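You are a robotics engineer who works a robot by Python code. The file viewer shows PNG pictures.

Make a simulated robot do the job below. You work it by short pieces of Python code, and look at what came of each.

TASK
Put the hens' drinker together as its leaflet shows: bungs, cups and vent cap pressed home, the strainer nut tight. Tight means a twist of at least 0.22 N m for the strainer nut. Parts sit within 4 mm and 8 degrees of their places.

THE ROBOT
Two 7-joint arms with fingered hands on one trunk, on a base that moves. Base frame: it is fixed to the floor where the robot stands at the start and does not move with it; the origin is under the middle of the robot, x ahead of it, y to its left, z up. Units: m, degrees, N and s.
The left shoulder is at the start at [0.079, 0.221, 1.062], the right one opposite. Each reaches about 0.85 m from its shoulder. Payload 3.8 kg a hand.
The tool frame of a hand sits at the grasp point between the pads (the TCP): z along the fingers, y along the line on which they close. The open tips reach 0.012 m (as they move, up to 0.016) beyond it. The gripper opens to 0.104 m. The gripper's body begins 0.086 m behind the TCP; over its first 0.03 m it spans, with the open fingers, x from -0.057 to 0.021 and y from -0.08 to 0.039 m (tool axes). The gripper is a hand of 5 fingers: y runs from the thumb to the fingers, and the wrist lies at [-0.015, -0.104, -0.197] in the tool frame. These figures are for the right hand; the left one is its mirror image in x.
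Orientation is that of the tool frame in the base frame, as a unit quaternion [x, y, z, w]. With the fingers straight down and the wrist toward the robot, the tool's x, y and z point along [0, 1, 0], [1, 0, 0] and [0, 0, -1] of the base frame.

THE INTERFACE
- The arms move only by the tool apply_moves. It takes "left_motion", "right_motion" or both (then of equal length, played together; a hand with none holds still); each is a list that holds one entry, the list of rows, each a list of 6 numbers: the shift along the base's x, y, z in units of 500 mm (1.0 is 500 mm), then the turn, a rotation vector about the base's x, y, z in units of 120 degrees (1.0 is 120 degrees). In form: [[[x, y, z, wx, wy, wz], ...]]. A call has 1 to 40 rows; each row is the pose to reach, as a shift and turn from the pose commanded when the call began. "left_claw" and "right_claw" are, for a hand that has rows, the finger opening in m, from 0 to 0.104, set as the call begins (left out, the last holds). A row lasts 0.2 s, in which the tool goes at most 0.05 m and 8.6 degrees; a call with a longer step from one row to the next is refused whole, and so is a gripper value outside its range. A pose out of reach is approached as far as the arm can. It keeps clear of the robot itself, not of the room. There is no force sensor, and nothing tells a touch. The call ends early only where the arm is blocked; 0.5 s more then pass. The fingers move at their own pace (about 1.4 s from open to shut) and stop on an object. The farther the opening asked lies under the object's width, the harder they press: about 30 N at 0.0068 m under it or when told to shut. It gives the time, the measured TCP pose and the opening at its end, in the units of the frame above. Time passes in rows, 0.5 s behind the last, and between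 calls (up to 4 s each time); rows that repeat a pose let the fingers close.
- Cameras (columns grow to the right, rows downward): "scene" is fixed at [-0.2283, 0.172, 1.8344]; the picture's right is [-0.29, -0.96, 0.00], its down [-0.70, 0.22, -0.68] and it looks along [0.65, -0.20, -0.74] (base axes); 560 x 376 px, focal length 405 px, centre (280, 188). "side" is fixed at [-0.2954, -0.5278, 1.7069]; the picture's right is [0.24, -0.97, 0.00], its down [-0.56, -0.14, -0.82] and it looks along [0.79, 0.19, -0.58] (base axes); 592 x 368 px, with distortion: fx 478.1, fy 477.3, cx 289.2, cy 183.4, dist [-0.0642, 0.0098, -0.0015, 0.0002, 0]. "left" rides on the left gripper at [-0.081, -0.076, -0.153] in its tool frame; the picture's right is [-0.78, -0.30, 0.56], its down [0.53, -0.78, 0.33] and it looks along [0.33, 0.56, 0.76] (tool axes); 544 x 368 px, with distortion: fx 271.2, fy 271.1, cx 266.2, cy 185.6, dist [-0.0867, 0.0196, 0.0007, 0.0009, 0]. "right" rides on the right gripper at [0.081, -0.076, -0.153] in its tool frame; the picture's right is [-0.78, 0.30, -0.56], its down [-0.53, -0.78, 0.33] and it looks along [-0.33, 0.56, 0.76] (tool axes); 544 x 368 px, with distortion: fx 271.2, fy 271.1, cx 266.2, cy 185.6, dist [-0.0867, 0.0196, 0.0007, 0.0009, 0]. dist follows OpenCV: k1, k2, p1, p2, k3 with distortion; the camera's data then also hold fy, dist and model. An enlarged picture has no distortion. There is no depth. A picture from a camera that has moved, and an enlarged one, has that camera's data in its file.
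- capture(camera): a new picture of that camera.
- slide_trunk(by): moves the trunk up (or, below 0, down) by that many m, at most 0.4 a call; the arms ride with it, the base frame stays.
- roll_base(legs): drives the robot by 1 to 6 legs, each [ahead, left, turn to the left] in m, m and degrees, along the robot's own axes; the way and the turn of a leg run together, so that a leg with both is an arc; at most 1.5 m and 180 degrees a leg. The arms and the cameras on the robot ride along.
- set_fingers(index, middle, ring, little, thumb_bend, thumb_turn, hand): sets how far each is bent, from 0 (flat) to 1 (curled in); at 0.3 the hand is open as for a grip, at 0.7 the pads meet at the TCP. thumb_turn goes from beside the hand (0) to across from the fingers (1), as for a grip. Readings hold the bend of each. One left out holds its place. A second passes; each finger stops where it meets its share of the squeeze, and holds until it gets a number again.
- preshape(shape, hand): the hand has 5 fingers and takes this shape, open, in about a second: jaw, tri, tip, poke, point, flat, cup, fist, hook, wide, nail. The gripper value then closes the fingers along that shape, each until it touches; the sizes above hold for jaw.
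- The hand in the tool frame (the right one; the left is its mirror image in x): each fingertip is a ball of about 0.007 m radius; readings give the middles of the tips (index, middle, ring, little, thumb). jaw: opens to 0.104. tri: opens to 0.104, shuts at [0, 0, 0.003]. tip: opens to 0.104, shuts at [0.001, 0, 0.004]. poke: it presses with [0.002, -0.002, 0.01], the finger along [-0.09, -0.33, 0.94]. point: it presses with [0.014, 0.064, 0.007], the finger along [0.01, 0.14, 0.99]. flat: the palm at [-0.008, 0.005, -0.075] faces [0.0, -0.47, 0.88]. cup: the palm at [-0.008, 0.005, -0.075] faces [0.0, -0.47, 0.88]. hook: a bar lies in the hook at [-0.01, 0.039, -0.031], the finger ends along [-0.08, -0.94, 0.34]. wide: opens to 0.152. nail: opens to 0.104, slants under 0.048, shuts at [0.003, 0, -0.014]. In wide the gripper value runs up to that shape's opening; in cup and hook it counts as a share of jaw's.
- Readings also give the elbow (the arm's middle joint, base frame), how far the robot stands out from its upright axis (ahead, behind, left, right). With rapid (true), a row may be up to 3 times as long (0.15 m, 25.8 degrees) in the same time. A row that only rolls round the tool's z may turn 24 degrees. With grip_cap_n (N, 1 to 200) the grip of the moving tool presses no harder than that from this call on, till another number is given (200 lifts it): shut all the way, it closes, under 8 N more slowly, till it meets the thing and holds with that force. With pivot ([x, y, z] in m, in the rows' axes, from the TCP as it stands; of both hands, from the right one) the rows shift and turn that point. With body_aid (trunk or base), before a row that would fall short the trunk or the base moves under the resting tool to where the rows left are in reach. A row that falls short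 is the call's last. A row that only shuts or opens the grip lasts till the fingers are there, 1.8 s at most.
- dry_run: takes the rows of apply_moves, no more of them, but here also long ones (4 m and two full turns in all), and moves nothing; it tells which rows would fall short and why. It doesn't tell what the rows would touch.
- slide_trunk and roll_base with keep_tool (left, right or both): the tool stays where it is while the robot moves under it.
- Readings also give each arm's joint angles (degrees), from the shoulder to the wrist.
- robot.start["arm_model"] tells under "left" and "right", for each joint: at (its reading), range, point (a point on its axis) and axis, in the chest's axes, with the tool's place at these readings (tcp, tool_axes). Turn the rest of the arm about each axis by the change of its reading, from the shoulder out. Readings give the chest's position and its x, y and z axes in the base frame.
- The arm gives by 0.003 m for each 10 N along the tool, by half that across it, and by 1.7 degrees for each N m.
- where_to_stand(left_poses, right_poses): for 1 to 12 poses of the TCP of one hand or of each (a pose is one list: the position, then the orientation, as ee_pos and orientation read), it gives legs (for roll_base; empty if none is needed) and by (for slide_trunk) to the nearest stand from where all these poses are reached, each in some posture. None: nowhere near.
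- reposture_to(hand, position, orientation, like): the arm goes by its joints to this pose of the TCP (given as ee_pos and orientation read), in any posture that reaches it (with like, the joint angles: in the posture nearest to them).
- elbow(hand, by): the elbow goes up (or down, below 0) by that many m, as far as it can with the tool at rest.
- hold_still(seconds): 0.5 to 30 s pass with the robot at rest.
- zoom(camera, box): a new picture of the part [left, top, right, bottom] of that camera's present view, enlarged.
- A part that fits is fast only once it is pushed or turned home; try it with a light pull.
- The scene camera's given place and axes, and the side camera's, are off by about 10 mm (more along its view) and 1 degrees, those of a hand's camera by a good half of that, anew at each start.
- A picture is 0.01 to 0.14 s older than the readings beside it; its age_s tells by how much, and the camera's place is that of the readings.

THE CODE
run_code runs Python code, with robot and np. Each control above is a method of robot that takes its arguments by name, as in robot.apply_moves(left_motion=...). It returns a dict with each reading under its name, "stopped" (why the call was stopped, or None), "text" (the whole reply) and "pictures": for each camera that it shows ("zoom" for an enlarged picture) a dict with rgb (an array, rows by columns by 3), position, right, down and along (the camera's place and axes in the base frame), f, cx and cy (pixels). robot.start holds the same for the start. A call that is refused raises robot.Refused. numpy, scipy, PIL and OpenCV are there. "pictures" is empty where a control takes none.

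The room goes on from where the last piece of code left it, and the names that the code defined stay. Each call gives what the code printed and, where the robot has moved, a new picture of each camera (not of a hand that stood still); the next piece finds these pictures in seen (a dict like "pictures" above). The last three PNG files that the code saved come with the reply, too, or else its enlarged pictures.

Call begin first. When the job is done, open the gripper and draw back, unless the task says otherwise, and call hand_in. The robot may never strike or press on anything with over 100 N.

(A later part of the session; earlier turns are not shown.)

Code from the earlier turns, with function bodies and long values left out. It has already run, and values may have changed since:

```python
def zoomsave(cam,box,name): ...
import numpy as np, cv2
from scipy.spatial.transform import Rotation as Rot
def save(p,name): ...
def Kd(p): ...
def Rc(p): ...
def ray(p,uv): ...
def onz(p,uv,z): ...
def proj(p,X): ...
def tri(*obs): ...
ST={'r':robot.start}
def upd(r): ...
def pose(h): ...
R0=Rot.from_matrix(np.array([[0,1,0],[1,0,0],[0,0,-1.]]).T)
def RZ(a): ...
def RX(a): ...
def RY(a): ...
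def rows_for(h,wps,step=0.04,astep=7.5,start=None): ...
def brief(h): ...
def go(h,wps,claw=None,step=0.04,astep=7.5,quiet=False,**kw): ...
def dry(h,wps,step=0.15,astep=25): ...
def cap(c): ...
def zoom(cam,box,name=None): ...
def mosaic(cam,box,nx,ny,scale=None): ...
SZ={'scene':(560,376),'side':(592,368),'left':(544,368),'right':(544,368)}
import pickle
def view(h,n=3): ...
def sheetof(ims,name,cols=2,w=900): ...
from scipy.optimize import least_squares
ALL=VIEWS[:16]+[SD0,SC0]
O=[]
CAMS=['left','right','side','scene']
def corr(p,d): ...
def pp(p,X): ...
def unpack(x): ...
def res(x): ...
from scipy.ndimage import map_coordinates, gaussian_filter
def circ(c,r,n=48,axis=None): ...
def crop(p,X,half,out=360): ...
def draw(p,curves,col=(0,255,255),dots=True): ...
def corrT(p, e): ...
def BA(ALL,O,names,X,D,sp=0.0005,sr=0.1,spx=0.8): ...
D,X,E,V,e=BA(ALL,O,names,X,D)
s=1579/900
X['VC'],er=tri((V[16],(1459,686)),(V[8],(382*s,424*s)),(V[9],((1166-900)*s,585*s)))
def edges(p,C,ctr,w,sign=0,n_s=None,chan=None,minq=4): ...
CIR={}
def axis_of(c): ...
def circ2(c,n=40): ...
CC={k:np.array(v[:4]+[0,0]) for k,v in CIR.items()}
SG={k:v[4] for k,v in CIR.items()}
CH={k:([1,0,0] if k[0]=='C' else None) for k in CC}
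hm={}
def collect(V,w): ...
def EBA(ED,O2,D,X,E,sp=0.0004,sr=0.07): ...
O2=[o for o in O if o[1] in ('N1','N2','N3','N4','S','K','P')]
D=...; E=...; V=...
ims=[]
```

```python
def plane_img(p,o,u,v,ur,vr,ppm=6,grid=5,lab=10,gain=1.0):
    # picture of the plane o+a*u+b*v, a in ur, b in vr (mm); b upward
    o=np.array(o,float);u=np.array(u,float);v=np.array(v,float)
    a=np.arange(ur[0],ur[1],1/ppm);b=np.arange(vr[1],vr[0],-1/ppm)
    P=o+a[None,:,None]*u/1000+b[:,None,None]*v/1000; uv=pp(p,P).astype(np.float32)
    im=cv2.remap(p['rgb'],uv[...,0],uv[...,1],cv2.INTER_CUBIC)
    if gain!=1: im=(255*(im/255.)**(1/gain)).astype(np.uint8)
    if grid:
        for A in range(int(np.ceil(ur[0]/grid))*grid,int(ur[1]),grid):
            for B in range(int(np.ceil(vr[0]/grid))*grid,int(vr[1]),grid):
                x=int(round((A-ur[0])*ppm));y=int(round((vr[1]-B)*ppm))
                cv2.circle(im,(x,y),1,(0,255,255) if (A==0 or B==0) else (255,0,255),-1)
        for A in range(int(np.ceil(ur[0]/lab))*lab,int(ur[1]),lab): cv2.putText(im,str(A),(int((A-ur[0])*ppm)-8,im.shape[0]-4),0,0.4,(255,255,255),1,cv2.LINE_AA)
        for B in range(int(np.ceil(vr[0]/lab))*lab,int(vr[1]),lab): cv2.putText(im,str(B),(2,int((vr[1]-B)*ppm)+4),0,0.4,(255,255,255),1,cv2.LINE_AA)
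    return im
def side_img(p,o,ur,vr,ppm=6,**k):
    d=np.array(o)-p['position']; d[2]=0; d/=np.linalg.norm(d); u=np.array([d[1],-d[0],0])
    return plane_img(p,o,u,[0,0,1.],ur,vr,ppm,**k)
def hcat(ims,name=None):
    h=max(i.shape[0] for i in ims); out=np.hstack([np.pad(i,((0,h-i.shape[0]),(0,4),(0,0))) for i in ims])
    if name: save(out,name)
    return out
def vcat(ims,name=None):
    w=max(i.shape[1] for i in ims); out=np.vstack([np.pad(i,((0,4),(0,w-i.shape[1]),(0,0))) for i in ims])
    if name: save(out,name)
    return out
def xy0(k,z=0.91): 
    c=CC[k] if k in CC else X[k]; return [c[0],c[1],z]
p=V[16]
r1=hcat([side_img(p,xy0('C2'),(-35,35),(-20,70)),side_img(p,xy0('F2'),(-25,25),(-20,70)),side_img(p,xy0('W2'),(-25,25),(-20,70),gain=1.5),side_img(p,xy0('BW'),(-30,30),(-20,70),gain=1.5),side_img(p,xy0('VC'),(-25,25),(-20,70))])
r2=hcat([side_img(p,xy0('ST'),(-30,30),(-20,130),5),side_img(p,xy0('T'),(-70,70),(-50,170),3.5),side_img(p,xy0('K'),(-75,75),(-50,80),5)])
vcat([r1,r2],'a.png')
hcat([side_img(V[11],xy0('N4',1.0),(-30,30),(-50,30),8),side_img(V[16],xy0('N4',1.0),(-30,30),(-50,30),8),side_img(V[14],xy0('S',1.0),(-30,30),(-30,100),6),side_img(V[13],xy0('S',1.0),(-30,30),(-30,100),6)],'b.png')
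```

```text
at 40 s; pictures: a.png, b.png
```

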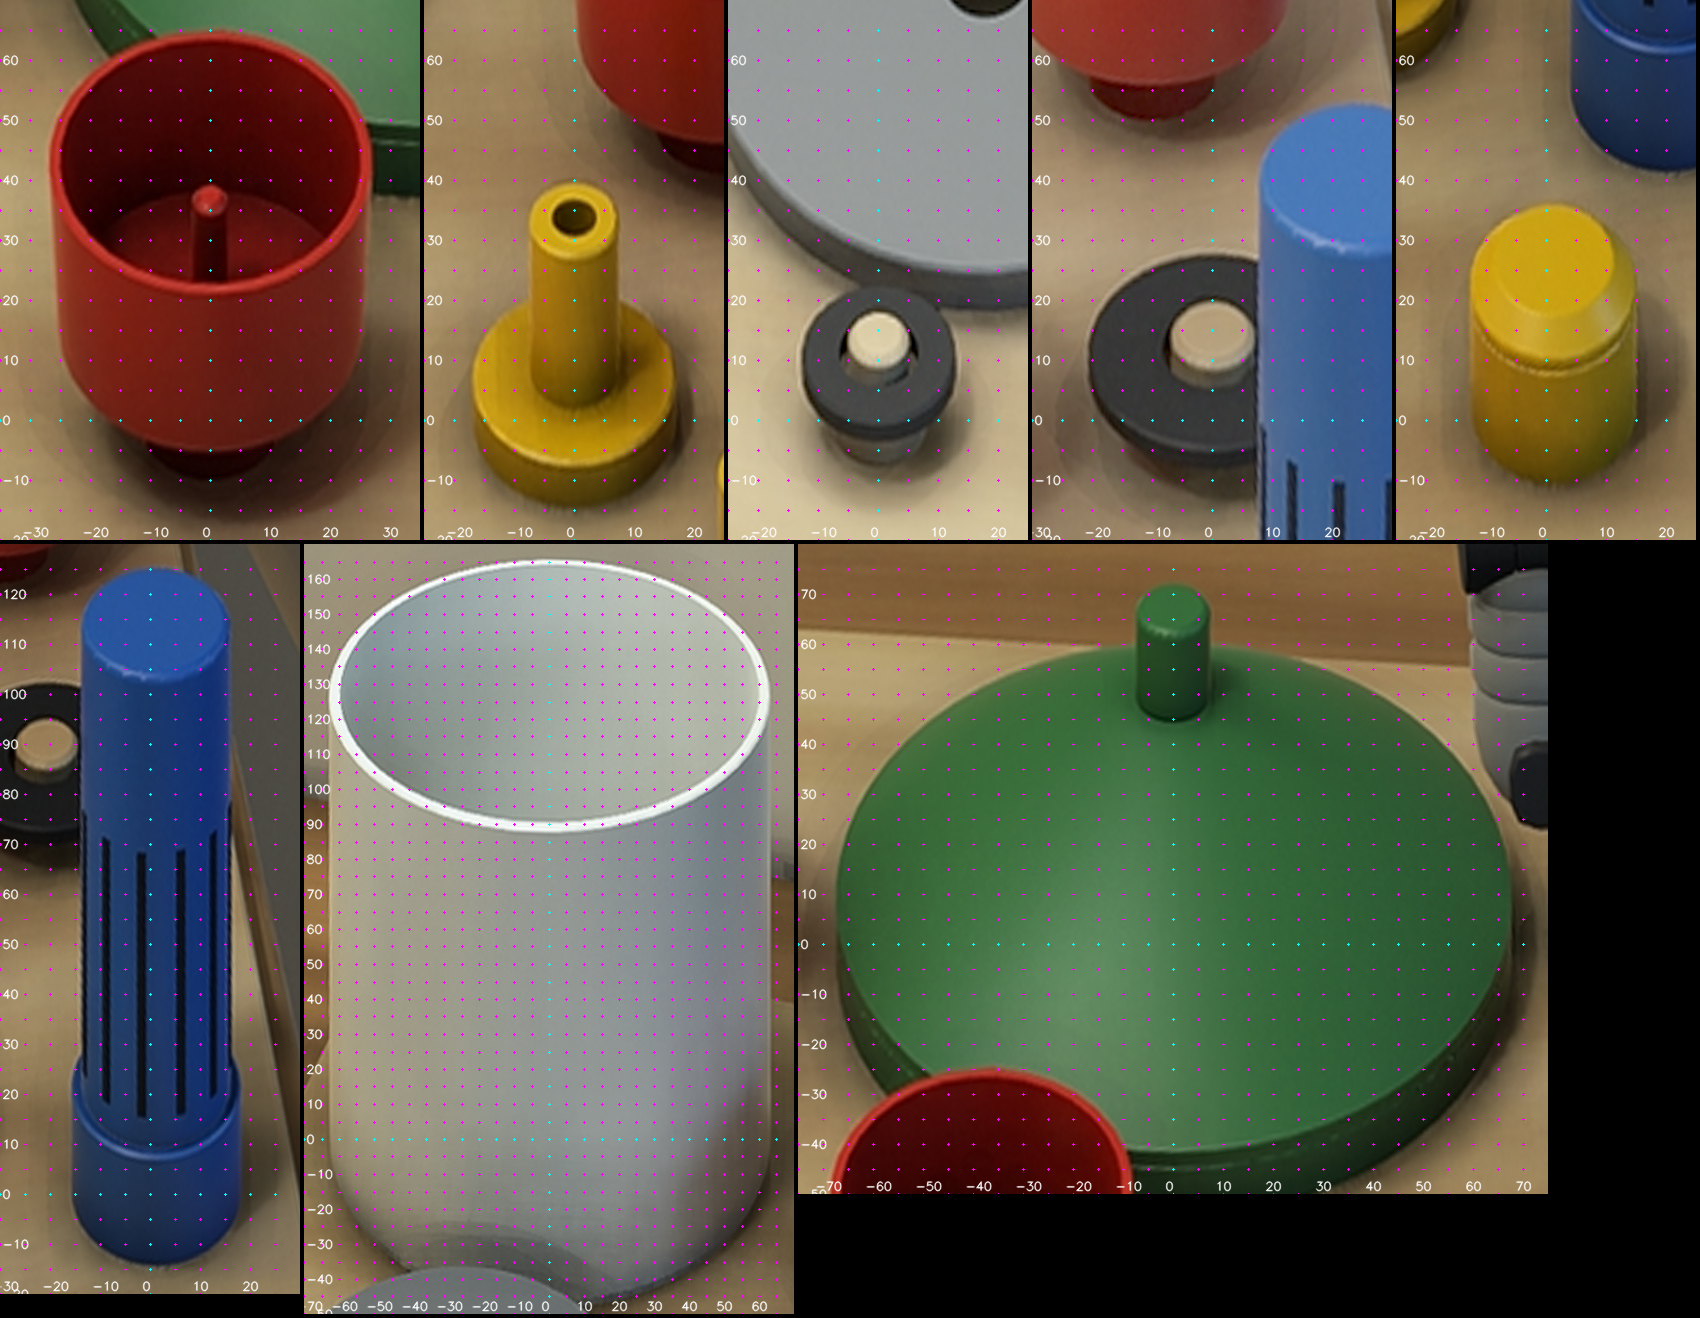

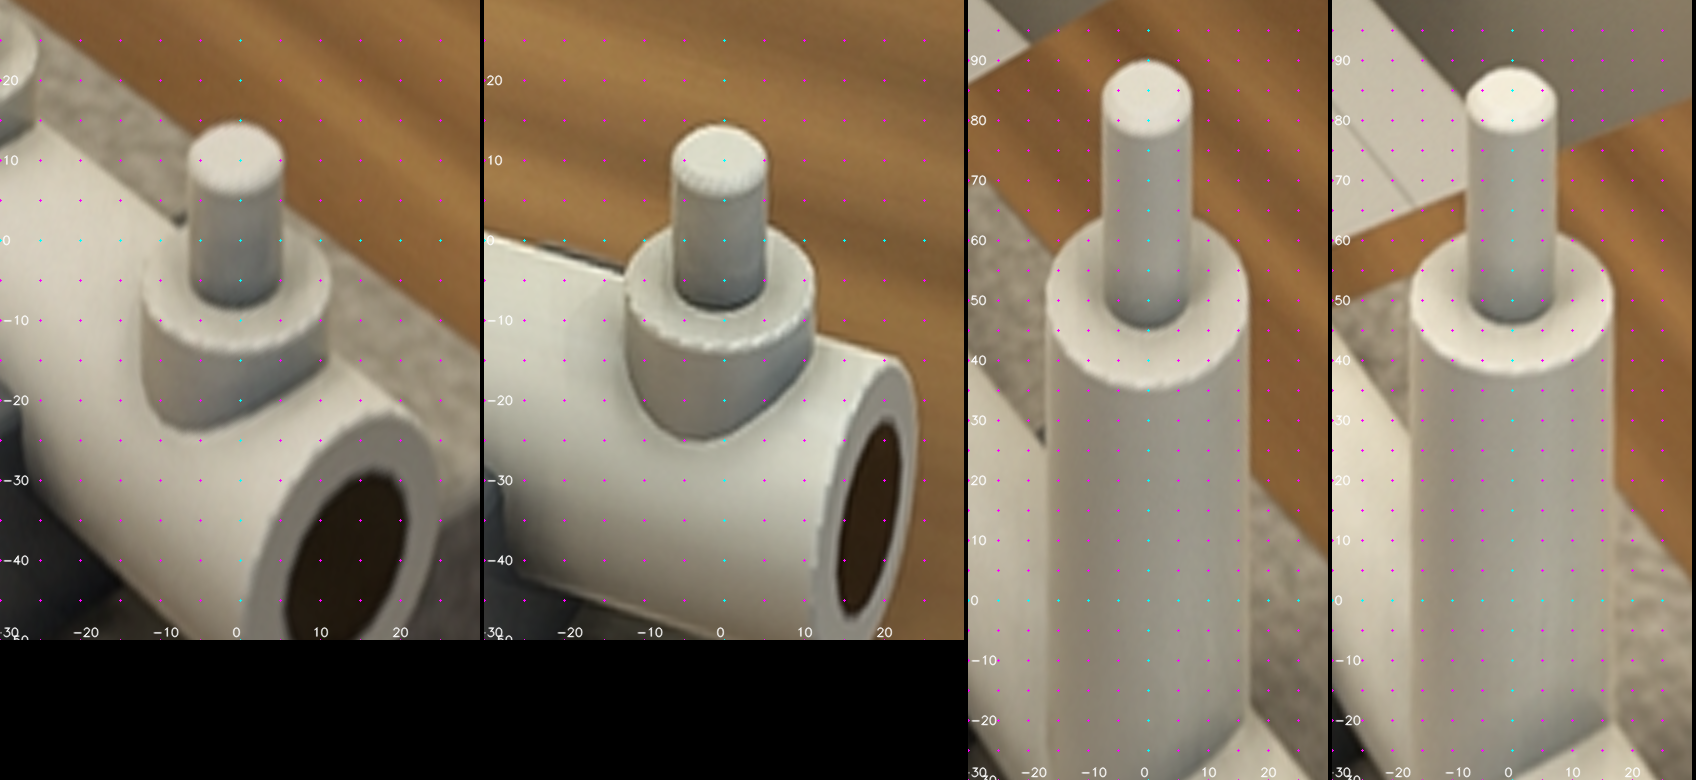

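```python
AM=robot.start['arm_model']
def chest():
    r=ST['r']; return np.array(r['chest position']),np.array(r['chest axes']).T
def fk(h,q,ch=None):
    m=AM[h]; R=np.eye(3); t=np.zeros(3); pts=[]
    for i in range(7):
        a=np.array(m['axis'][i]);a/=np.linalg.norm(a);p_=np.array(m['point'][i]); pts.append(R@p_+t)
        Ri=Rot.from_rotvec(a*np.radians(q[i]-m['at'][i])).as_matrix(); t=t+R@(p_-Ri@p_); R=R@Ri
    cp,cR=ch or chest()
    return cp+cR@(R@np.array(m['tcp'])+t),Rot.from_matrix(cR@R@np.array(m['tool_axes']).T),np.array(pts)@cR.T+cp
def ik(h,p,R,q0,ch=None,wq=0.0003):
    rg=np.array(AM[h]['range']); q0=np.clip(np.array(q0,float),rg[:,0]+1,rg[:,1]-1); mid=rg.mean(1); hw=(rg[:,1]-rg[:,0])/2
    def f(q):
        a,b,_=fk(h,q,ch); return np.r_[(a-p)*10,(b*R.inv()).as_rotvec()*2,0.02*((q-mid)/hw)**4,wq*(q-q0)*0.1]
    s=least_squares(f,q0,bounds=(rg[:,0],rg[:,1]),max_nfev=60); e=f(s.x)
    return np.round(s.x,0),np.linalg.norm(e[:3])/10,np.degrees(np.linalg.norm(e[3:6])/2)
for h in ('left','right'):
    a,b,pts=fk(h,ST['r'][h+'_joint angles']); print(a,pose(h)[0],(b*pose(h)[1].inv()).as_rotvec(degrees=True),pts[3],ST['r'][h+'_elbow'])
qn=[60,50,-20,90,60,-80,30]
for p_,R_ in [([0.55,-0.5,0.93],R0),([0.55,-0.2,0.93],R0),([0.64,-0.1,0.98],R0),([0.64,0.08,1.06],R0),([0.64,0.08,1.06],RZ(30)*R0),([0.63,0.23,1.0],RZ(30)*R0),([0.79,-0.62,0.95],R0),([0.64,0.08,1.25],RZ(30)*R0),([0.54,-0.3,1.15],R0)]:
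    print(p_,ik('right',np.array(p_),R_,qn))
# bungs
s=1579/900
B1,er=tri((V[16],(1110,642)),(V[9],((1162-900)*s,380*s))); B2,er2=tri((V[16],(1206,656)),(V[9],((1163-900)*s,432*s))); print(B1,er,B2,er2)
ims=[[plane_img(V[i],[B[0],B[1],0.93],[0,-1,0],[1,0,0],(-40,40),(-35,35),5) for i in (9,1,8,10)] for B in (B1,B2)]
vcat([hcat(i) for i in ims]+[hcat([side_img(V[16],[B[0],B[1],0.91],(-40,40),(-30,60),5) for B in (B1,B2)])],'a.png')
```

```text
[0.4205 0.1479 1.1901] [0.4218 0.1481 1.1896] [-0.003   0.0305 -0.1095] [0.1196 0.3408 1.1768] [0.1197, 0.3424, 1.1762]
[ 0.5394 -0.1766  1.1751] [ 0.5383 -0.1763  1.1745] [-0.091  -0.0365 -0.0471] [ 0.278  -0.5213  1.2853] [0.2793, -0.5227, 1.2865]
[0.55, -0.5, 0.93] (array([ 50.,  69., -43., 105.,  57., -64.,  33.]), np.float64(1.0186870485475377e-05), np.float64(0.001292467486981432))
[0.55, -0.2, 0.93] (array([ 89.,  32., -88., 102.,  47., -77.,  74.]), np.float64(1.2122735813832301e-06), np.float64(0.0008512584419768538))
[0.64, -0.1, 0.98] (array([ 94.,   4., -85.,  63.,  54., -74.,  62.]), np.float64(2.7968790530909646e-06), np.float64(0.0013864500088946066))
[0.64, 0.08, 1.06] (array([105., -23., -90.,  34.,  64., -66.,  62.]), np.float64(0.029890097264191312), np.float64(8.764565350231079))
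[0.64, 0.08, 1.06] (array([105., -23., -90.,  27.,  82., -55.,  24.]), np.float64(0.019370023876415888), np.float64(5.504932601813773))
[0.63, 0.23, 1.0] (array([ 94., -23., -90.,  40.,  59., -40.,  46.]), np.float64(0.08690047117098491), np.float64(19.113563895578814))
[0.79, -0.62, 0.95] (array([ 87.,  24., -34.,  11.,  49., -46., -21.]), np.float64(0.03599200118696263), np.float64(9.19698110292648))
[0.64, 0.08, 1.25] (array([124., -23., -90.,  21.,  97., -62.,  19.]), np.float64(0.03969276876144002), np.float64(12.005656101134779))
[0.54, -0.3, 1.15] (array([120.,  46., -90., 103.,  79., -83.,  58.]), np.float64(1.6929808252663636e-06), np.float64(0.001221100205158828))
[ 0.5499 -0.4538  0.926 ] [0. 0.] [ 0.5504 -0.4976  0.9266] [0. 0.]
at 40 s; pictures: a.png
```

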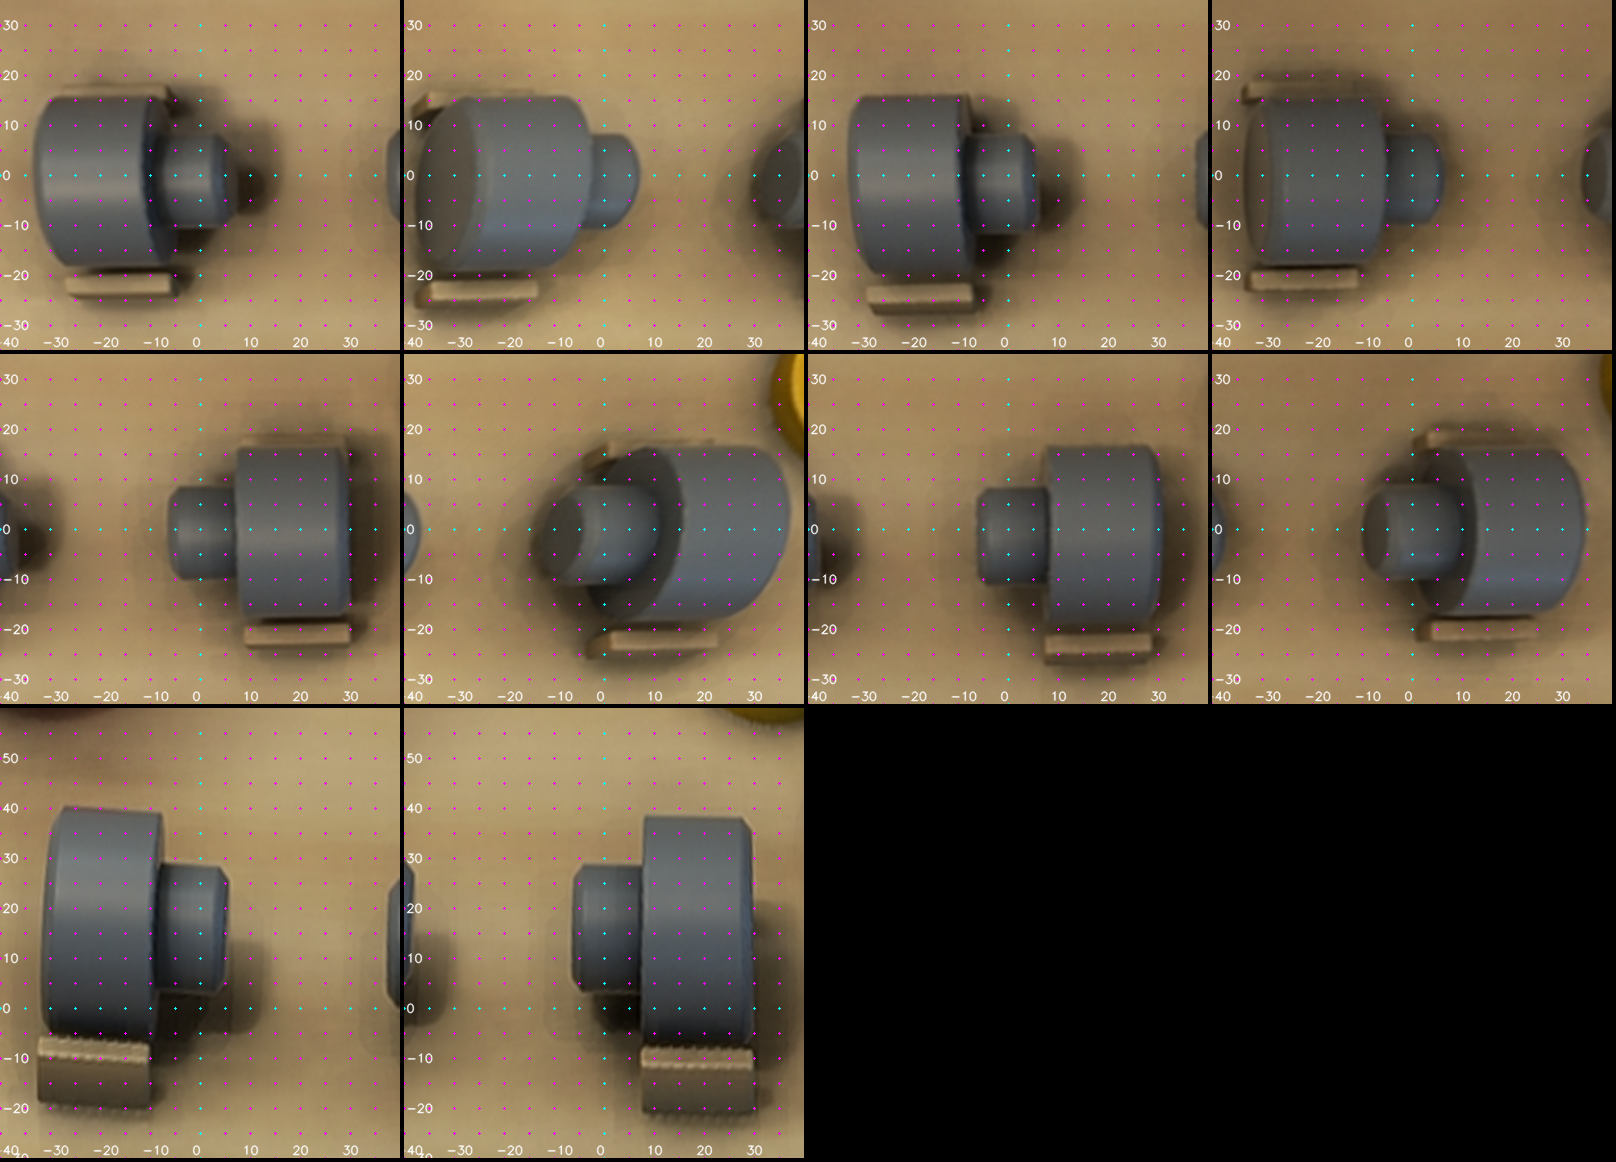

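```python
CAL=dict(D)
pickle.dump((CAL,CC,X,V),open('cal.pkl','wb'))
tp=np.array([0.48,-0.40,1.24]); tR=RZ(25)*R0
dry('right',[(tp,tR)])
r=go('right',[(tp,tR)])
q=ik('right',tp,tR,[80,70,-30,100,90,-80,20],wq=0.003); print(q)
```

```text
every row is in reach
right fingertips at the last pose, as now bent (base frame): [[0.531, -0.37, 1.238], [0.539, -0.385, 1.237], [0.546, -0.4, 1.241], [0.55, -0.415, 1.26], [0.427, -0.425, 1.239]]
right t=41.8 [ 0.4809 -0.4016  1.2409] rot [ 0.3  0.  24.9] w 0.1037 J [-37.2, 117.3, 78.9, 99.7, 107.5, -80.0, 15.0] stopped: None
(array([102.,  57., -50., 100.,  89., -98.,  18.]), np.float64(1.2124932623917722e-05), np.float64(0.007566800119445073))
at 42 s; pictures: scene, right, side
```

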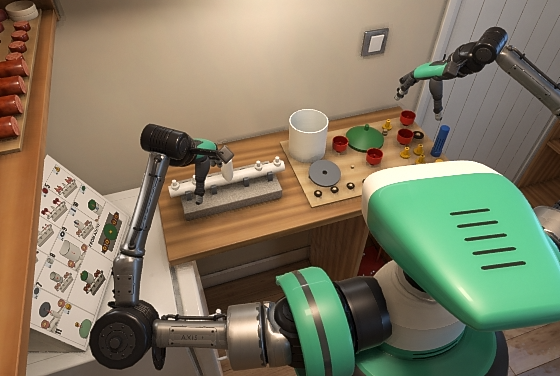

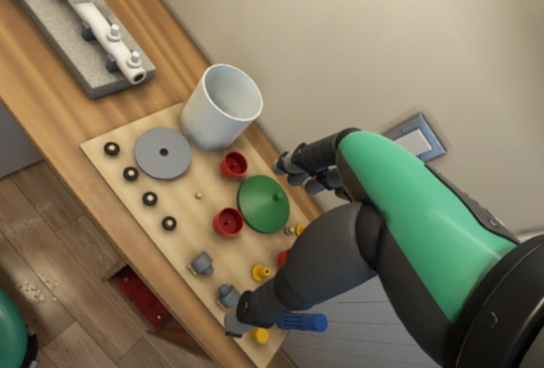

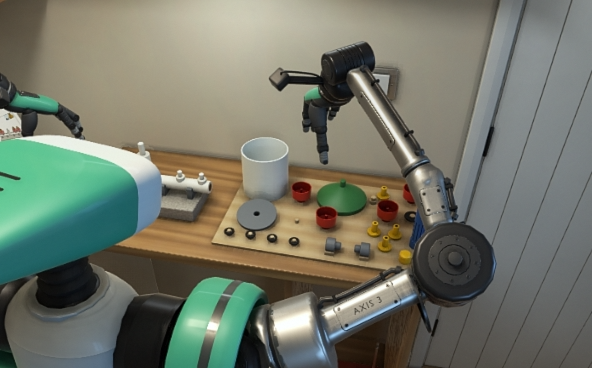

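```python
def repost(h,p,R,like):
    r=upd(robot.reposture_to(hand=h,position=[float(x) for x in p],orientation=[float(x) for x in R.as_quat()],like=[float(x) for x in like])); brief(h); return r
def Z(cam,box):
    q=zoom(cam,box); q['cam']=cam; return corr(q,CAL[cam])
def look(cam,Xw,half):
    # enlarged, corrected picture about a world point; half = half height in m
    b=cap(cam) if cam in ('left','right') else robot.start['pictures'][cam]
    bc=corr(b,CAL[cam]); uv=proj(bc,Xw); d=(np.array(Xw)-bc['position'])@bc['along']
    W,H=SZ[cam]; hh=max(half*b['f']/d,H/12); hw=hh*W/H
    hh=min(hh,H/2);hw=min(hw,W/2)
    cx=np.clip(uv[0],hw,W-hw);cy=np.clip(uv[1],hh,H-hh)
    return Z(cam,[cx-hw,cy-hh,cx+hw,cy+hh])
r=repost('right',[0.50,-0.36,1.2],RZ(80)*R0,[95,55,-50,90,100,-90,-30])
def shape(h,s): r=upd(robot.preshape(shape=s,hand=h)); return r
def grip(h,w,n=1,**kw):
    r=upd(robot.apply_moves(**{h+'_motion':[[[0.]*6]*n],h+'_claw':float(w)},**kw)); return r
def tips(h): r=ST['r']; print(r[h+'_shape'],r[h+'_gripper_width'],r[h+'_bend'],np.array(r[h+'_fingertips']).round(4).tolist())
ims=[];own=[]
for s_,w in [('jaw',0.03),('tri',0.03),('tip',0.03),('nail',0.03)]:
    shape('right',s_); tips('right'); grip('right',w); tips('right')
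    ims.append(look('side',pose('right')[0]+[0,0,0.05],0.085)); own.append(look('right',pose('right')[0],0.06))
sheetof(ims,'a.png',2,800); sheetof(own,'b.png',2,800)
```

```text
right t=46.4 [ 0.5005 -0.3591  1.1996] rot [ 0.   0.  79.8] w 0.1037 J [-29.1, 134.2, 53.2, 79.1, 152.6, -79.7, -54.6] stopped: None
jaw 0.1037 [0.3, 0.3, 0.3, 0.3, 0.3, 0.97] [[0.0059, 0.0577, 0.0029], [-0.0115, 0.0587, 0.0034], [-0.0279, 0.0594, 0.0001], [-0.0432, 0.0566, -0.0184], [0.0, -0.0586, 0.0025]]
jaw 0.0287 [0.6, 0.59, 0.59, 0.59, 0.59, 1.0] [[0.0059, 0.0216, 0.0037], [-0.0114, 0.0208, 0.0042], [-0.0276, 0.0211, -0.0002], [-0.0427, 0.0248, -0.0128], [0.0, -0.0203, 0.0017]]
tri 0.0989 [0.3, 0.3, 0.92, 0.92, 0.33, 0.98] [[0.009, 0.0585, 0.003], [-0.0099, 0.0591, 0.0042], [-0.0247, -0.0072, -0.0511], [-0.0376, -0.0089, -0.0562], [0.0002, -0.0597, 0.0025]]
tri 0.031 [0.59, 0.58, 0.95, 0.96, 0.58, 1.0] [[0.0077, 0.0215, 0.004], [-0.009, 0.022, 0.0036], [-0.0249, -0.0071, -0.0563], [-0.036, -0.0077, -0.062], [-0.0002, -0.0224, 0.004]]
tip 0.0921 [0.32, 0.91, 0.95, 0.96, 0.33, 0.97] [[0.0016, 0.0578, 0.0022], [-0.0085, -0.0028, -0.0441], [-0.0249, -0.0071, -0.0563], [-0.0372, -0.0088, -0.0626], [0.0008, -0.059, 0.0016]]
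tip 0.0273 [0.59, 0.93, 0.95, 0.96, 0.6, 1.0] [[0.0004, 0.0209, 0.0039], [-0.0082, -0.0031, -0.0473], [-0.0256, -0.0068, -0.0551], [-0.0355, -0.0079, -0.0619], [0.0001, -0.0237, 0.003]]
nail 0.0946 [0.32, 0.93, 0.95, 0.96, 0.34, 0.98] [[-0.0005, 0.0563, 0.0031], [-0.0082, -0.0031, -0.0473], [-0.0256, -0.0068, -0.0551], [-0.0364, -0.0082, -0.0611], [0.0006, -0.0588, 0.002]]
nail 0.0297 [0.71, 0.93, 0.95, 0.96, 0.5, 1.0] [[0.0021, 0.0219, -0.0142], [-0.0091, -0.0042, -0.047], [-0.0256, -0.0068, -0.0551], [-0.0358, -0.0078, -0.0618], [0.0015, -0.0217, -0.0153]]
at 58 s; pictures: scene, right, side, a.png, b.png
```

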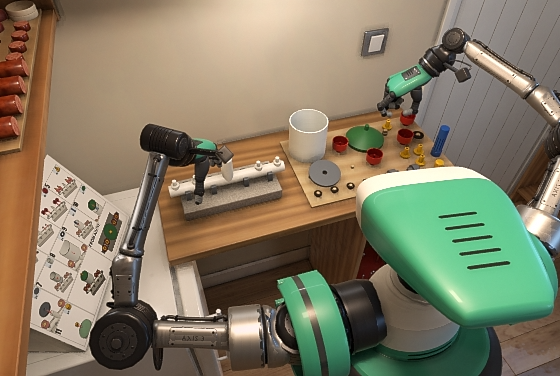

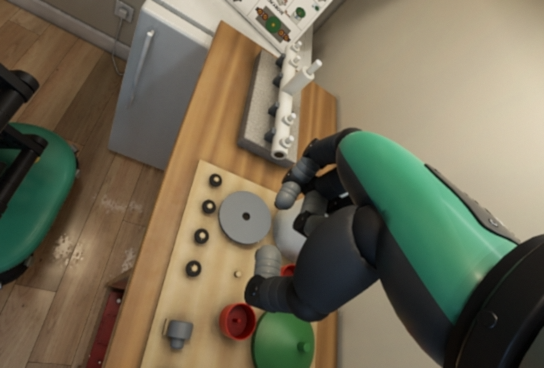

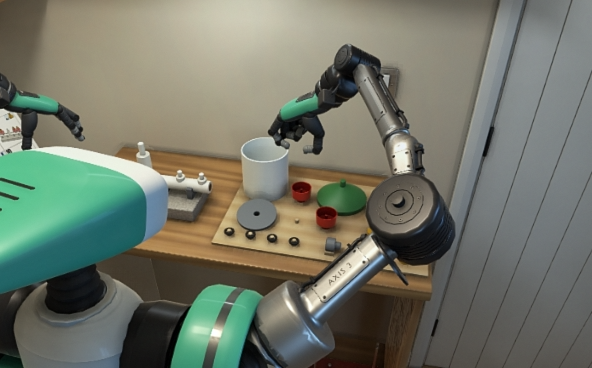

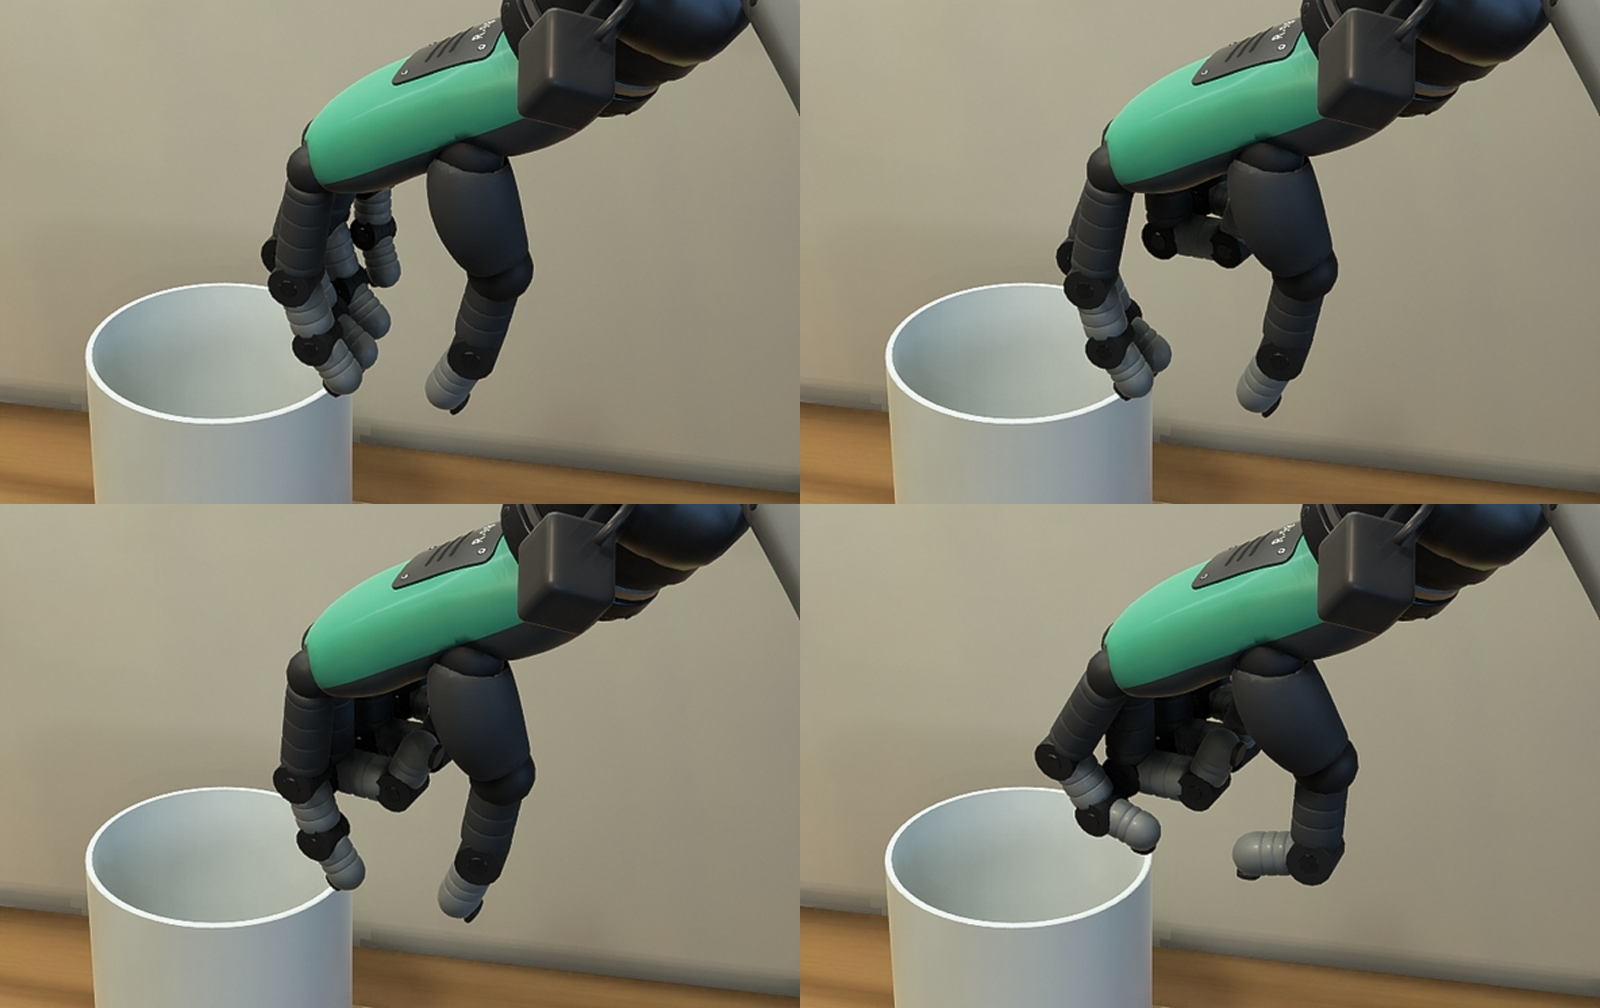

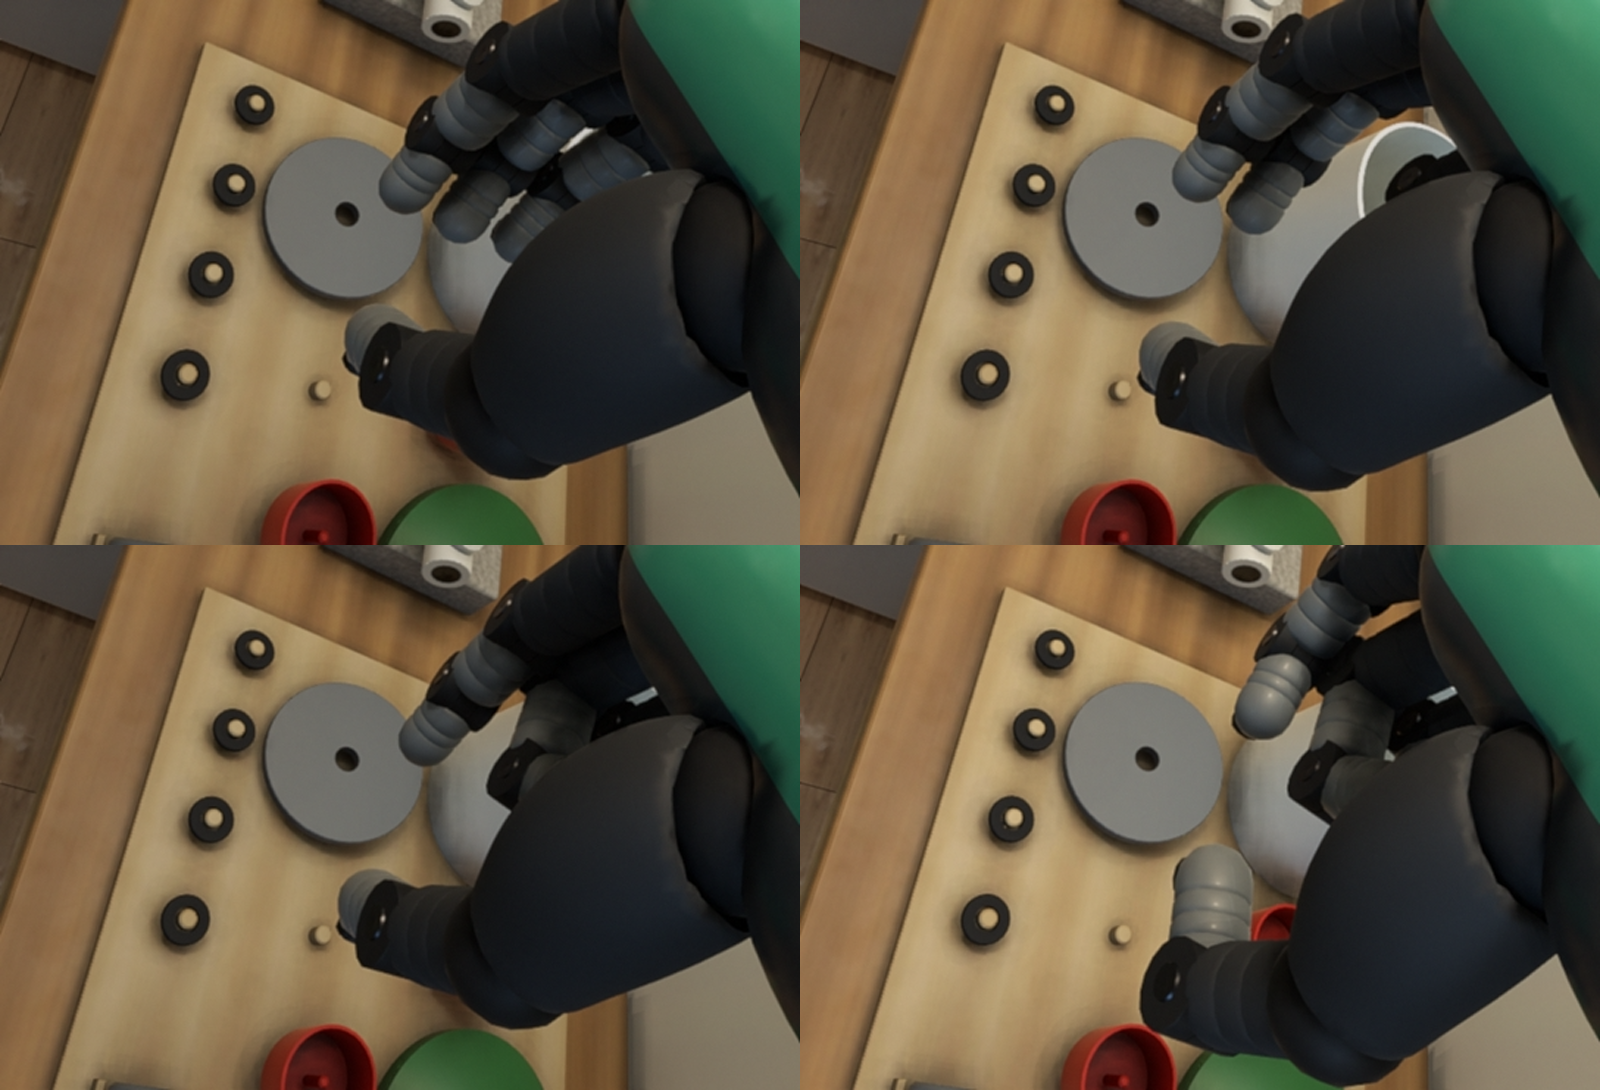

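```python
shape('right','tri')
tp=np.array([0.50,-0.42,1.18]); tR=RZ(10)*R0
q=ik('right',tp,tR,[80,60,-50,100,80,-80,30],wq=0.01); print(q)
r=repost('right',tp,tR,q[0]); print(r['chest position'],r['trunk travel left (down, up)'],r['robot x, y, heading'])
for h in ('left','right'):
    p=corr(robot.start['pictures'][h],CAL[h]); print(h,proj(p,CC['D'][:3]),proj(p,CC['W1'][:3]))
# mount of each hand camera in the tool frame
MOUNT={}
for h,idx in (('left',range(8)),('right',range(8,16))):
    Ps=[];Rs=[]
    for i in idx:
        v=corr(ALL[i],CAL[h]); Rt=Rot.from_quat(v['quat']); Ps.append(Rt.inv().apply(v['position']-v['tcp'])); Rs.append((Rt.inv()*Rot.from_matrix(Rc(v))).as_quat())
    MOUNT[h]=(np.mean(Ps,0),Rot.from_quat(Rs).mean()); print(h,np.mean(Ps,0),np.std(Ps,0))
grip('right',0.045); tips('right')
def ftips(h):
    p,R=pose(h); return p+R.apply(np.array(ST['r'][h+'_fingertips']))
def ball(p,c,r,n=40): return circ(c,r,n,axis=np.array(c)-p['position'])
q=look('right',pose('right')[0],0.04); q2=look('side',pose('right')[0],0.04)
sheetof([draw(k,[ball(k,t,0.007) for t in ftips('right')]) for k in (q,q2)],'a.png',2,900)
```

```text
(array([ 97.,  60., -48., 106.,  79., -98.,  30.]), np.float64(5.115248614428891e-05), np.float64(0.025847828239095413))
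right t=63.7 [ 0.4998 -0.42    1.1804] rot [-0.1 -0.1  9.8] w 0.0976 J [98.7, 60.9, -51.1, 105.8, 80.2, -97.2, 30.6] stopped: None
[0.008, -0.1638, 1.1553] [-0.228, 0.228] [0.0011, -0.1674, 0.2]
left [497.0089 173.5634] [500.3779 237.445 ]
right [176.3624 101.8667] [129.1539 111.9984]
left [-0.0714 -0.0661 -0.149 ] [0.0008 0.0006 0.0009]
right [ 0.0801 -0.0765 -0.1542] [0.0007 0.0007 0.0011]
tri 0.0454 [0.52, 0.53, 0.95, 0.96, 0.52, 1.0] [[0.0088, 0.0294, 0.0048], [-0.0087, 0.0296, 0.0045], [-0.0256, -0.0068, -0.0551], [-0.0367, -0.0081, -0.0607], [-0.0004, -0.0305, 0.0027]]
at 66 s; pictures: scene, right, side, a.png
```

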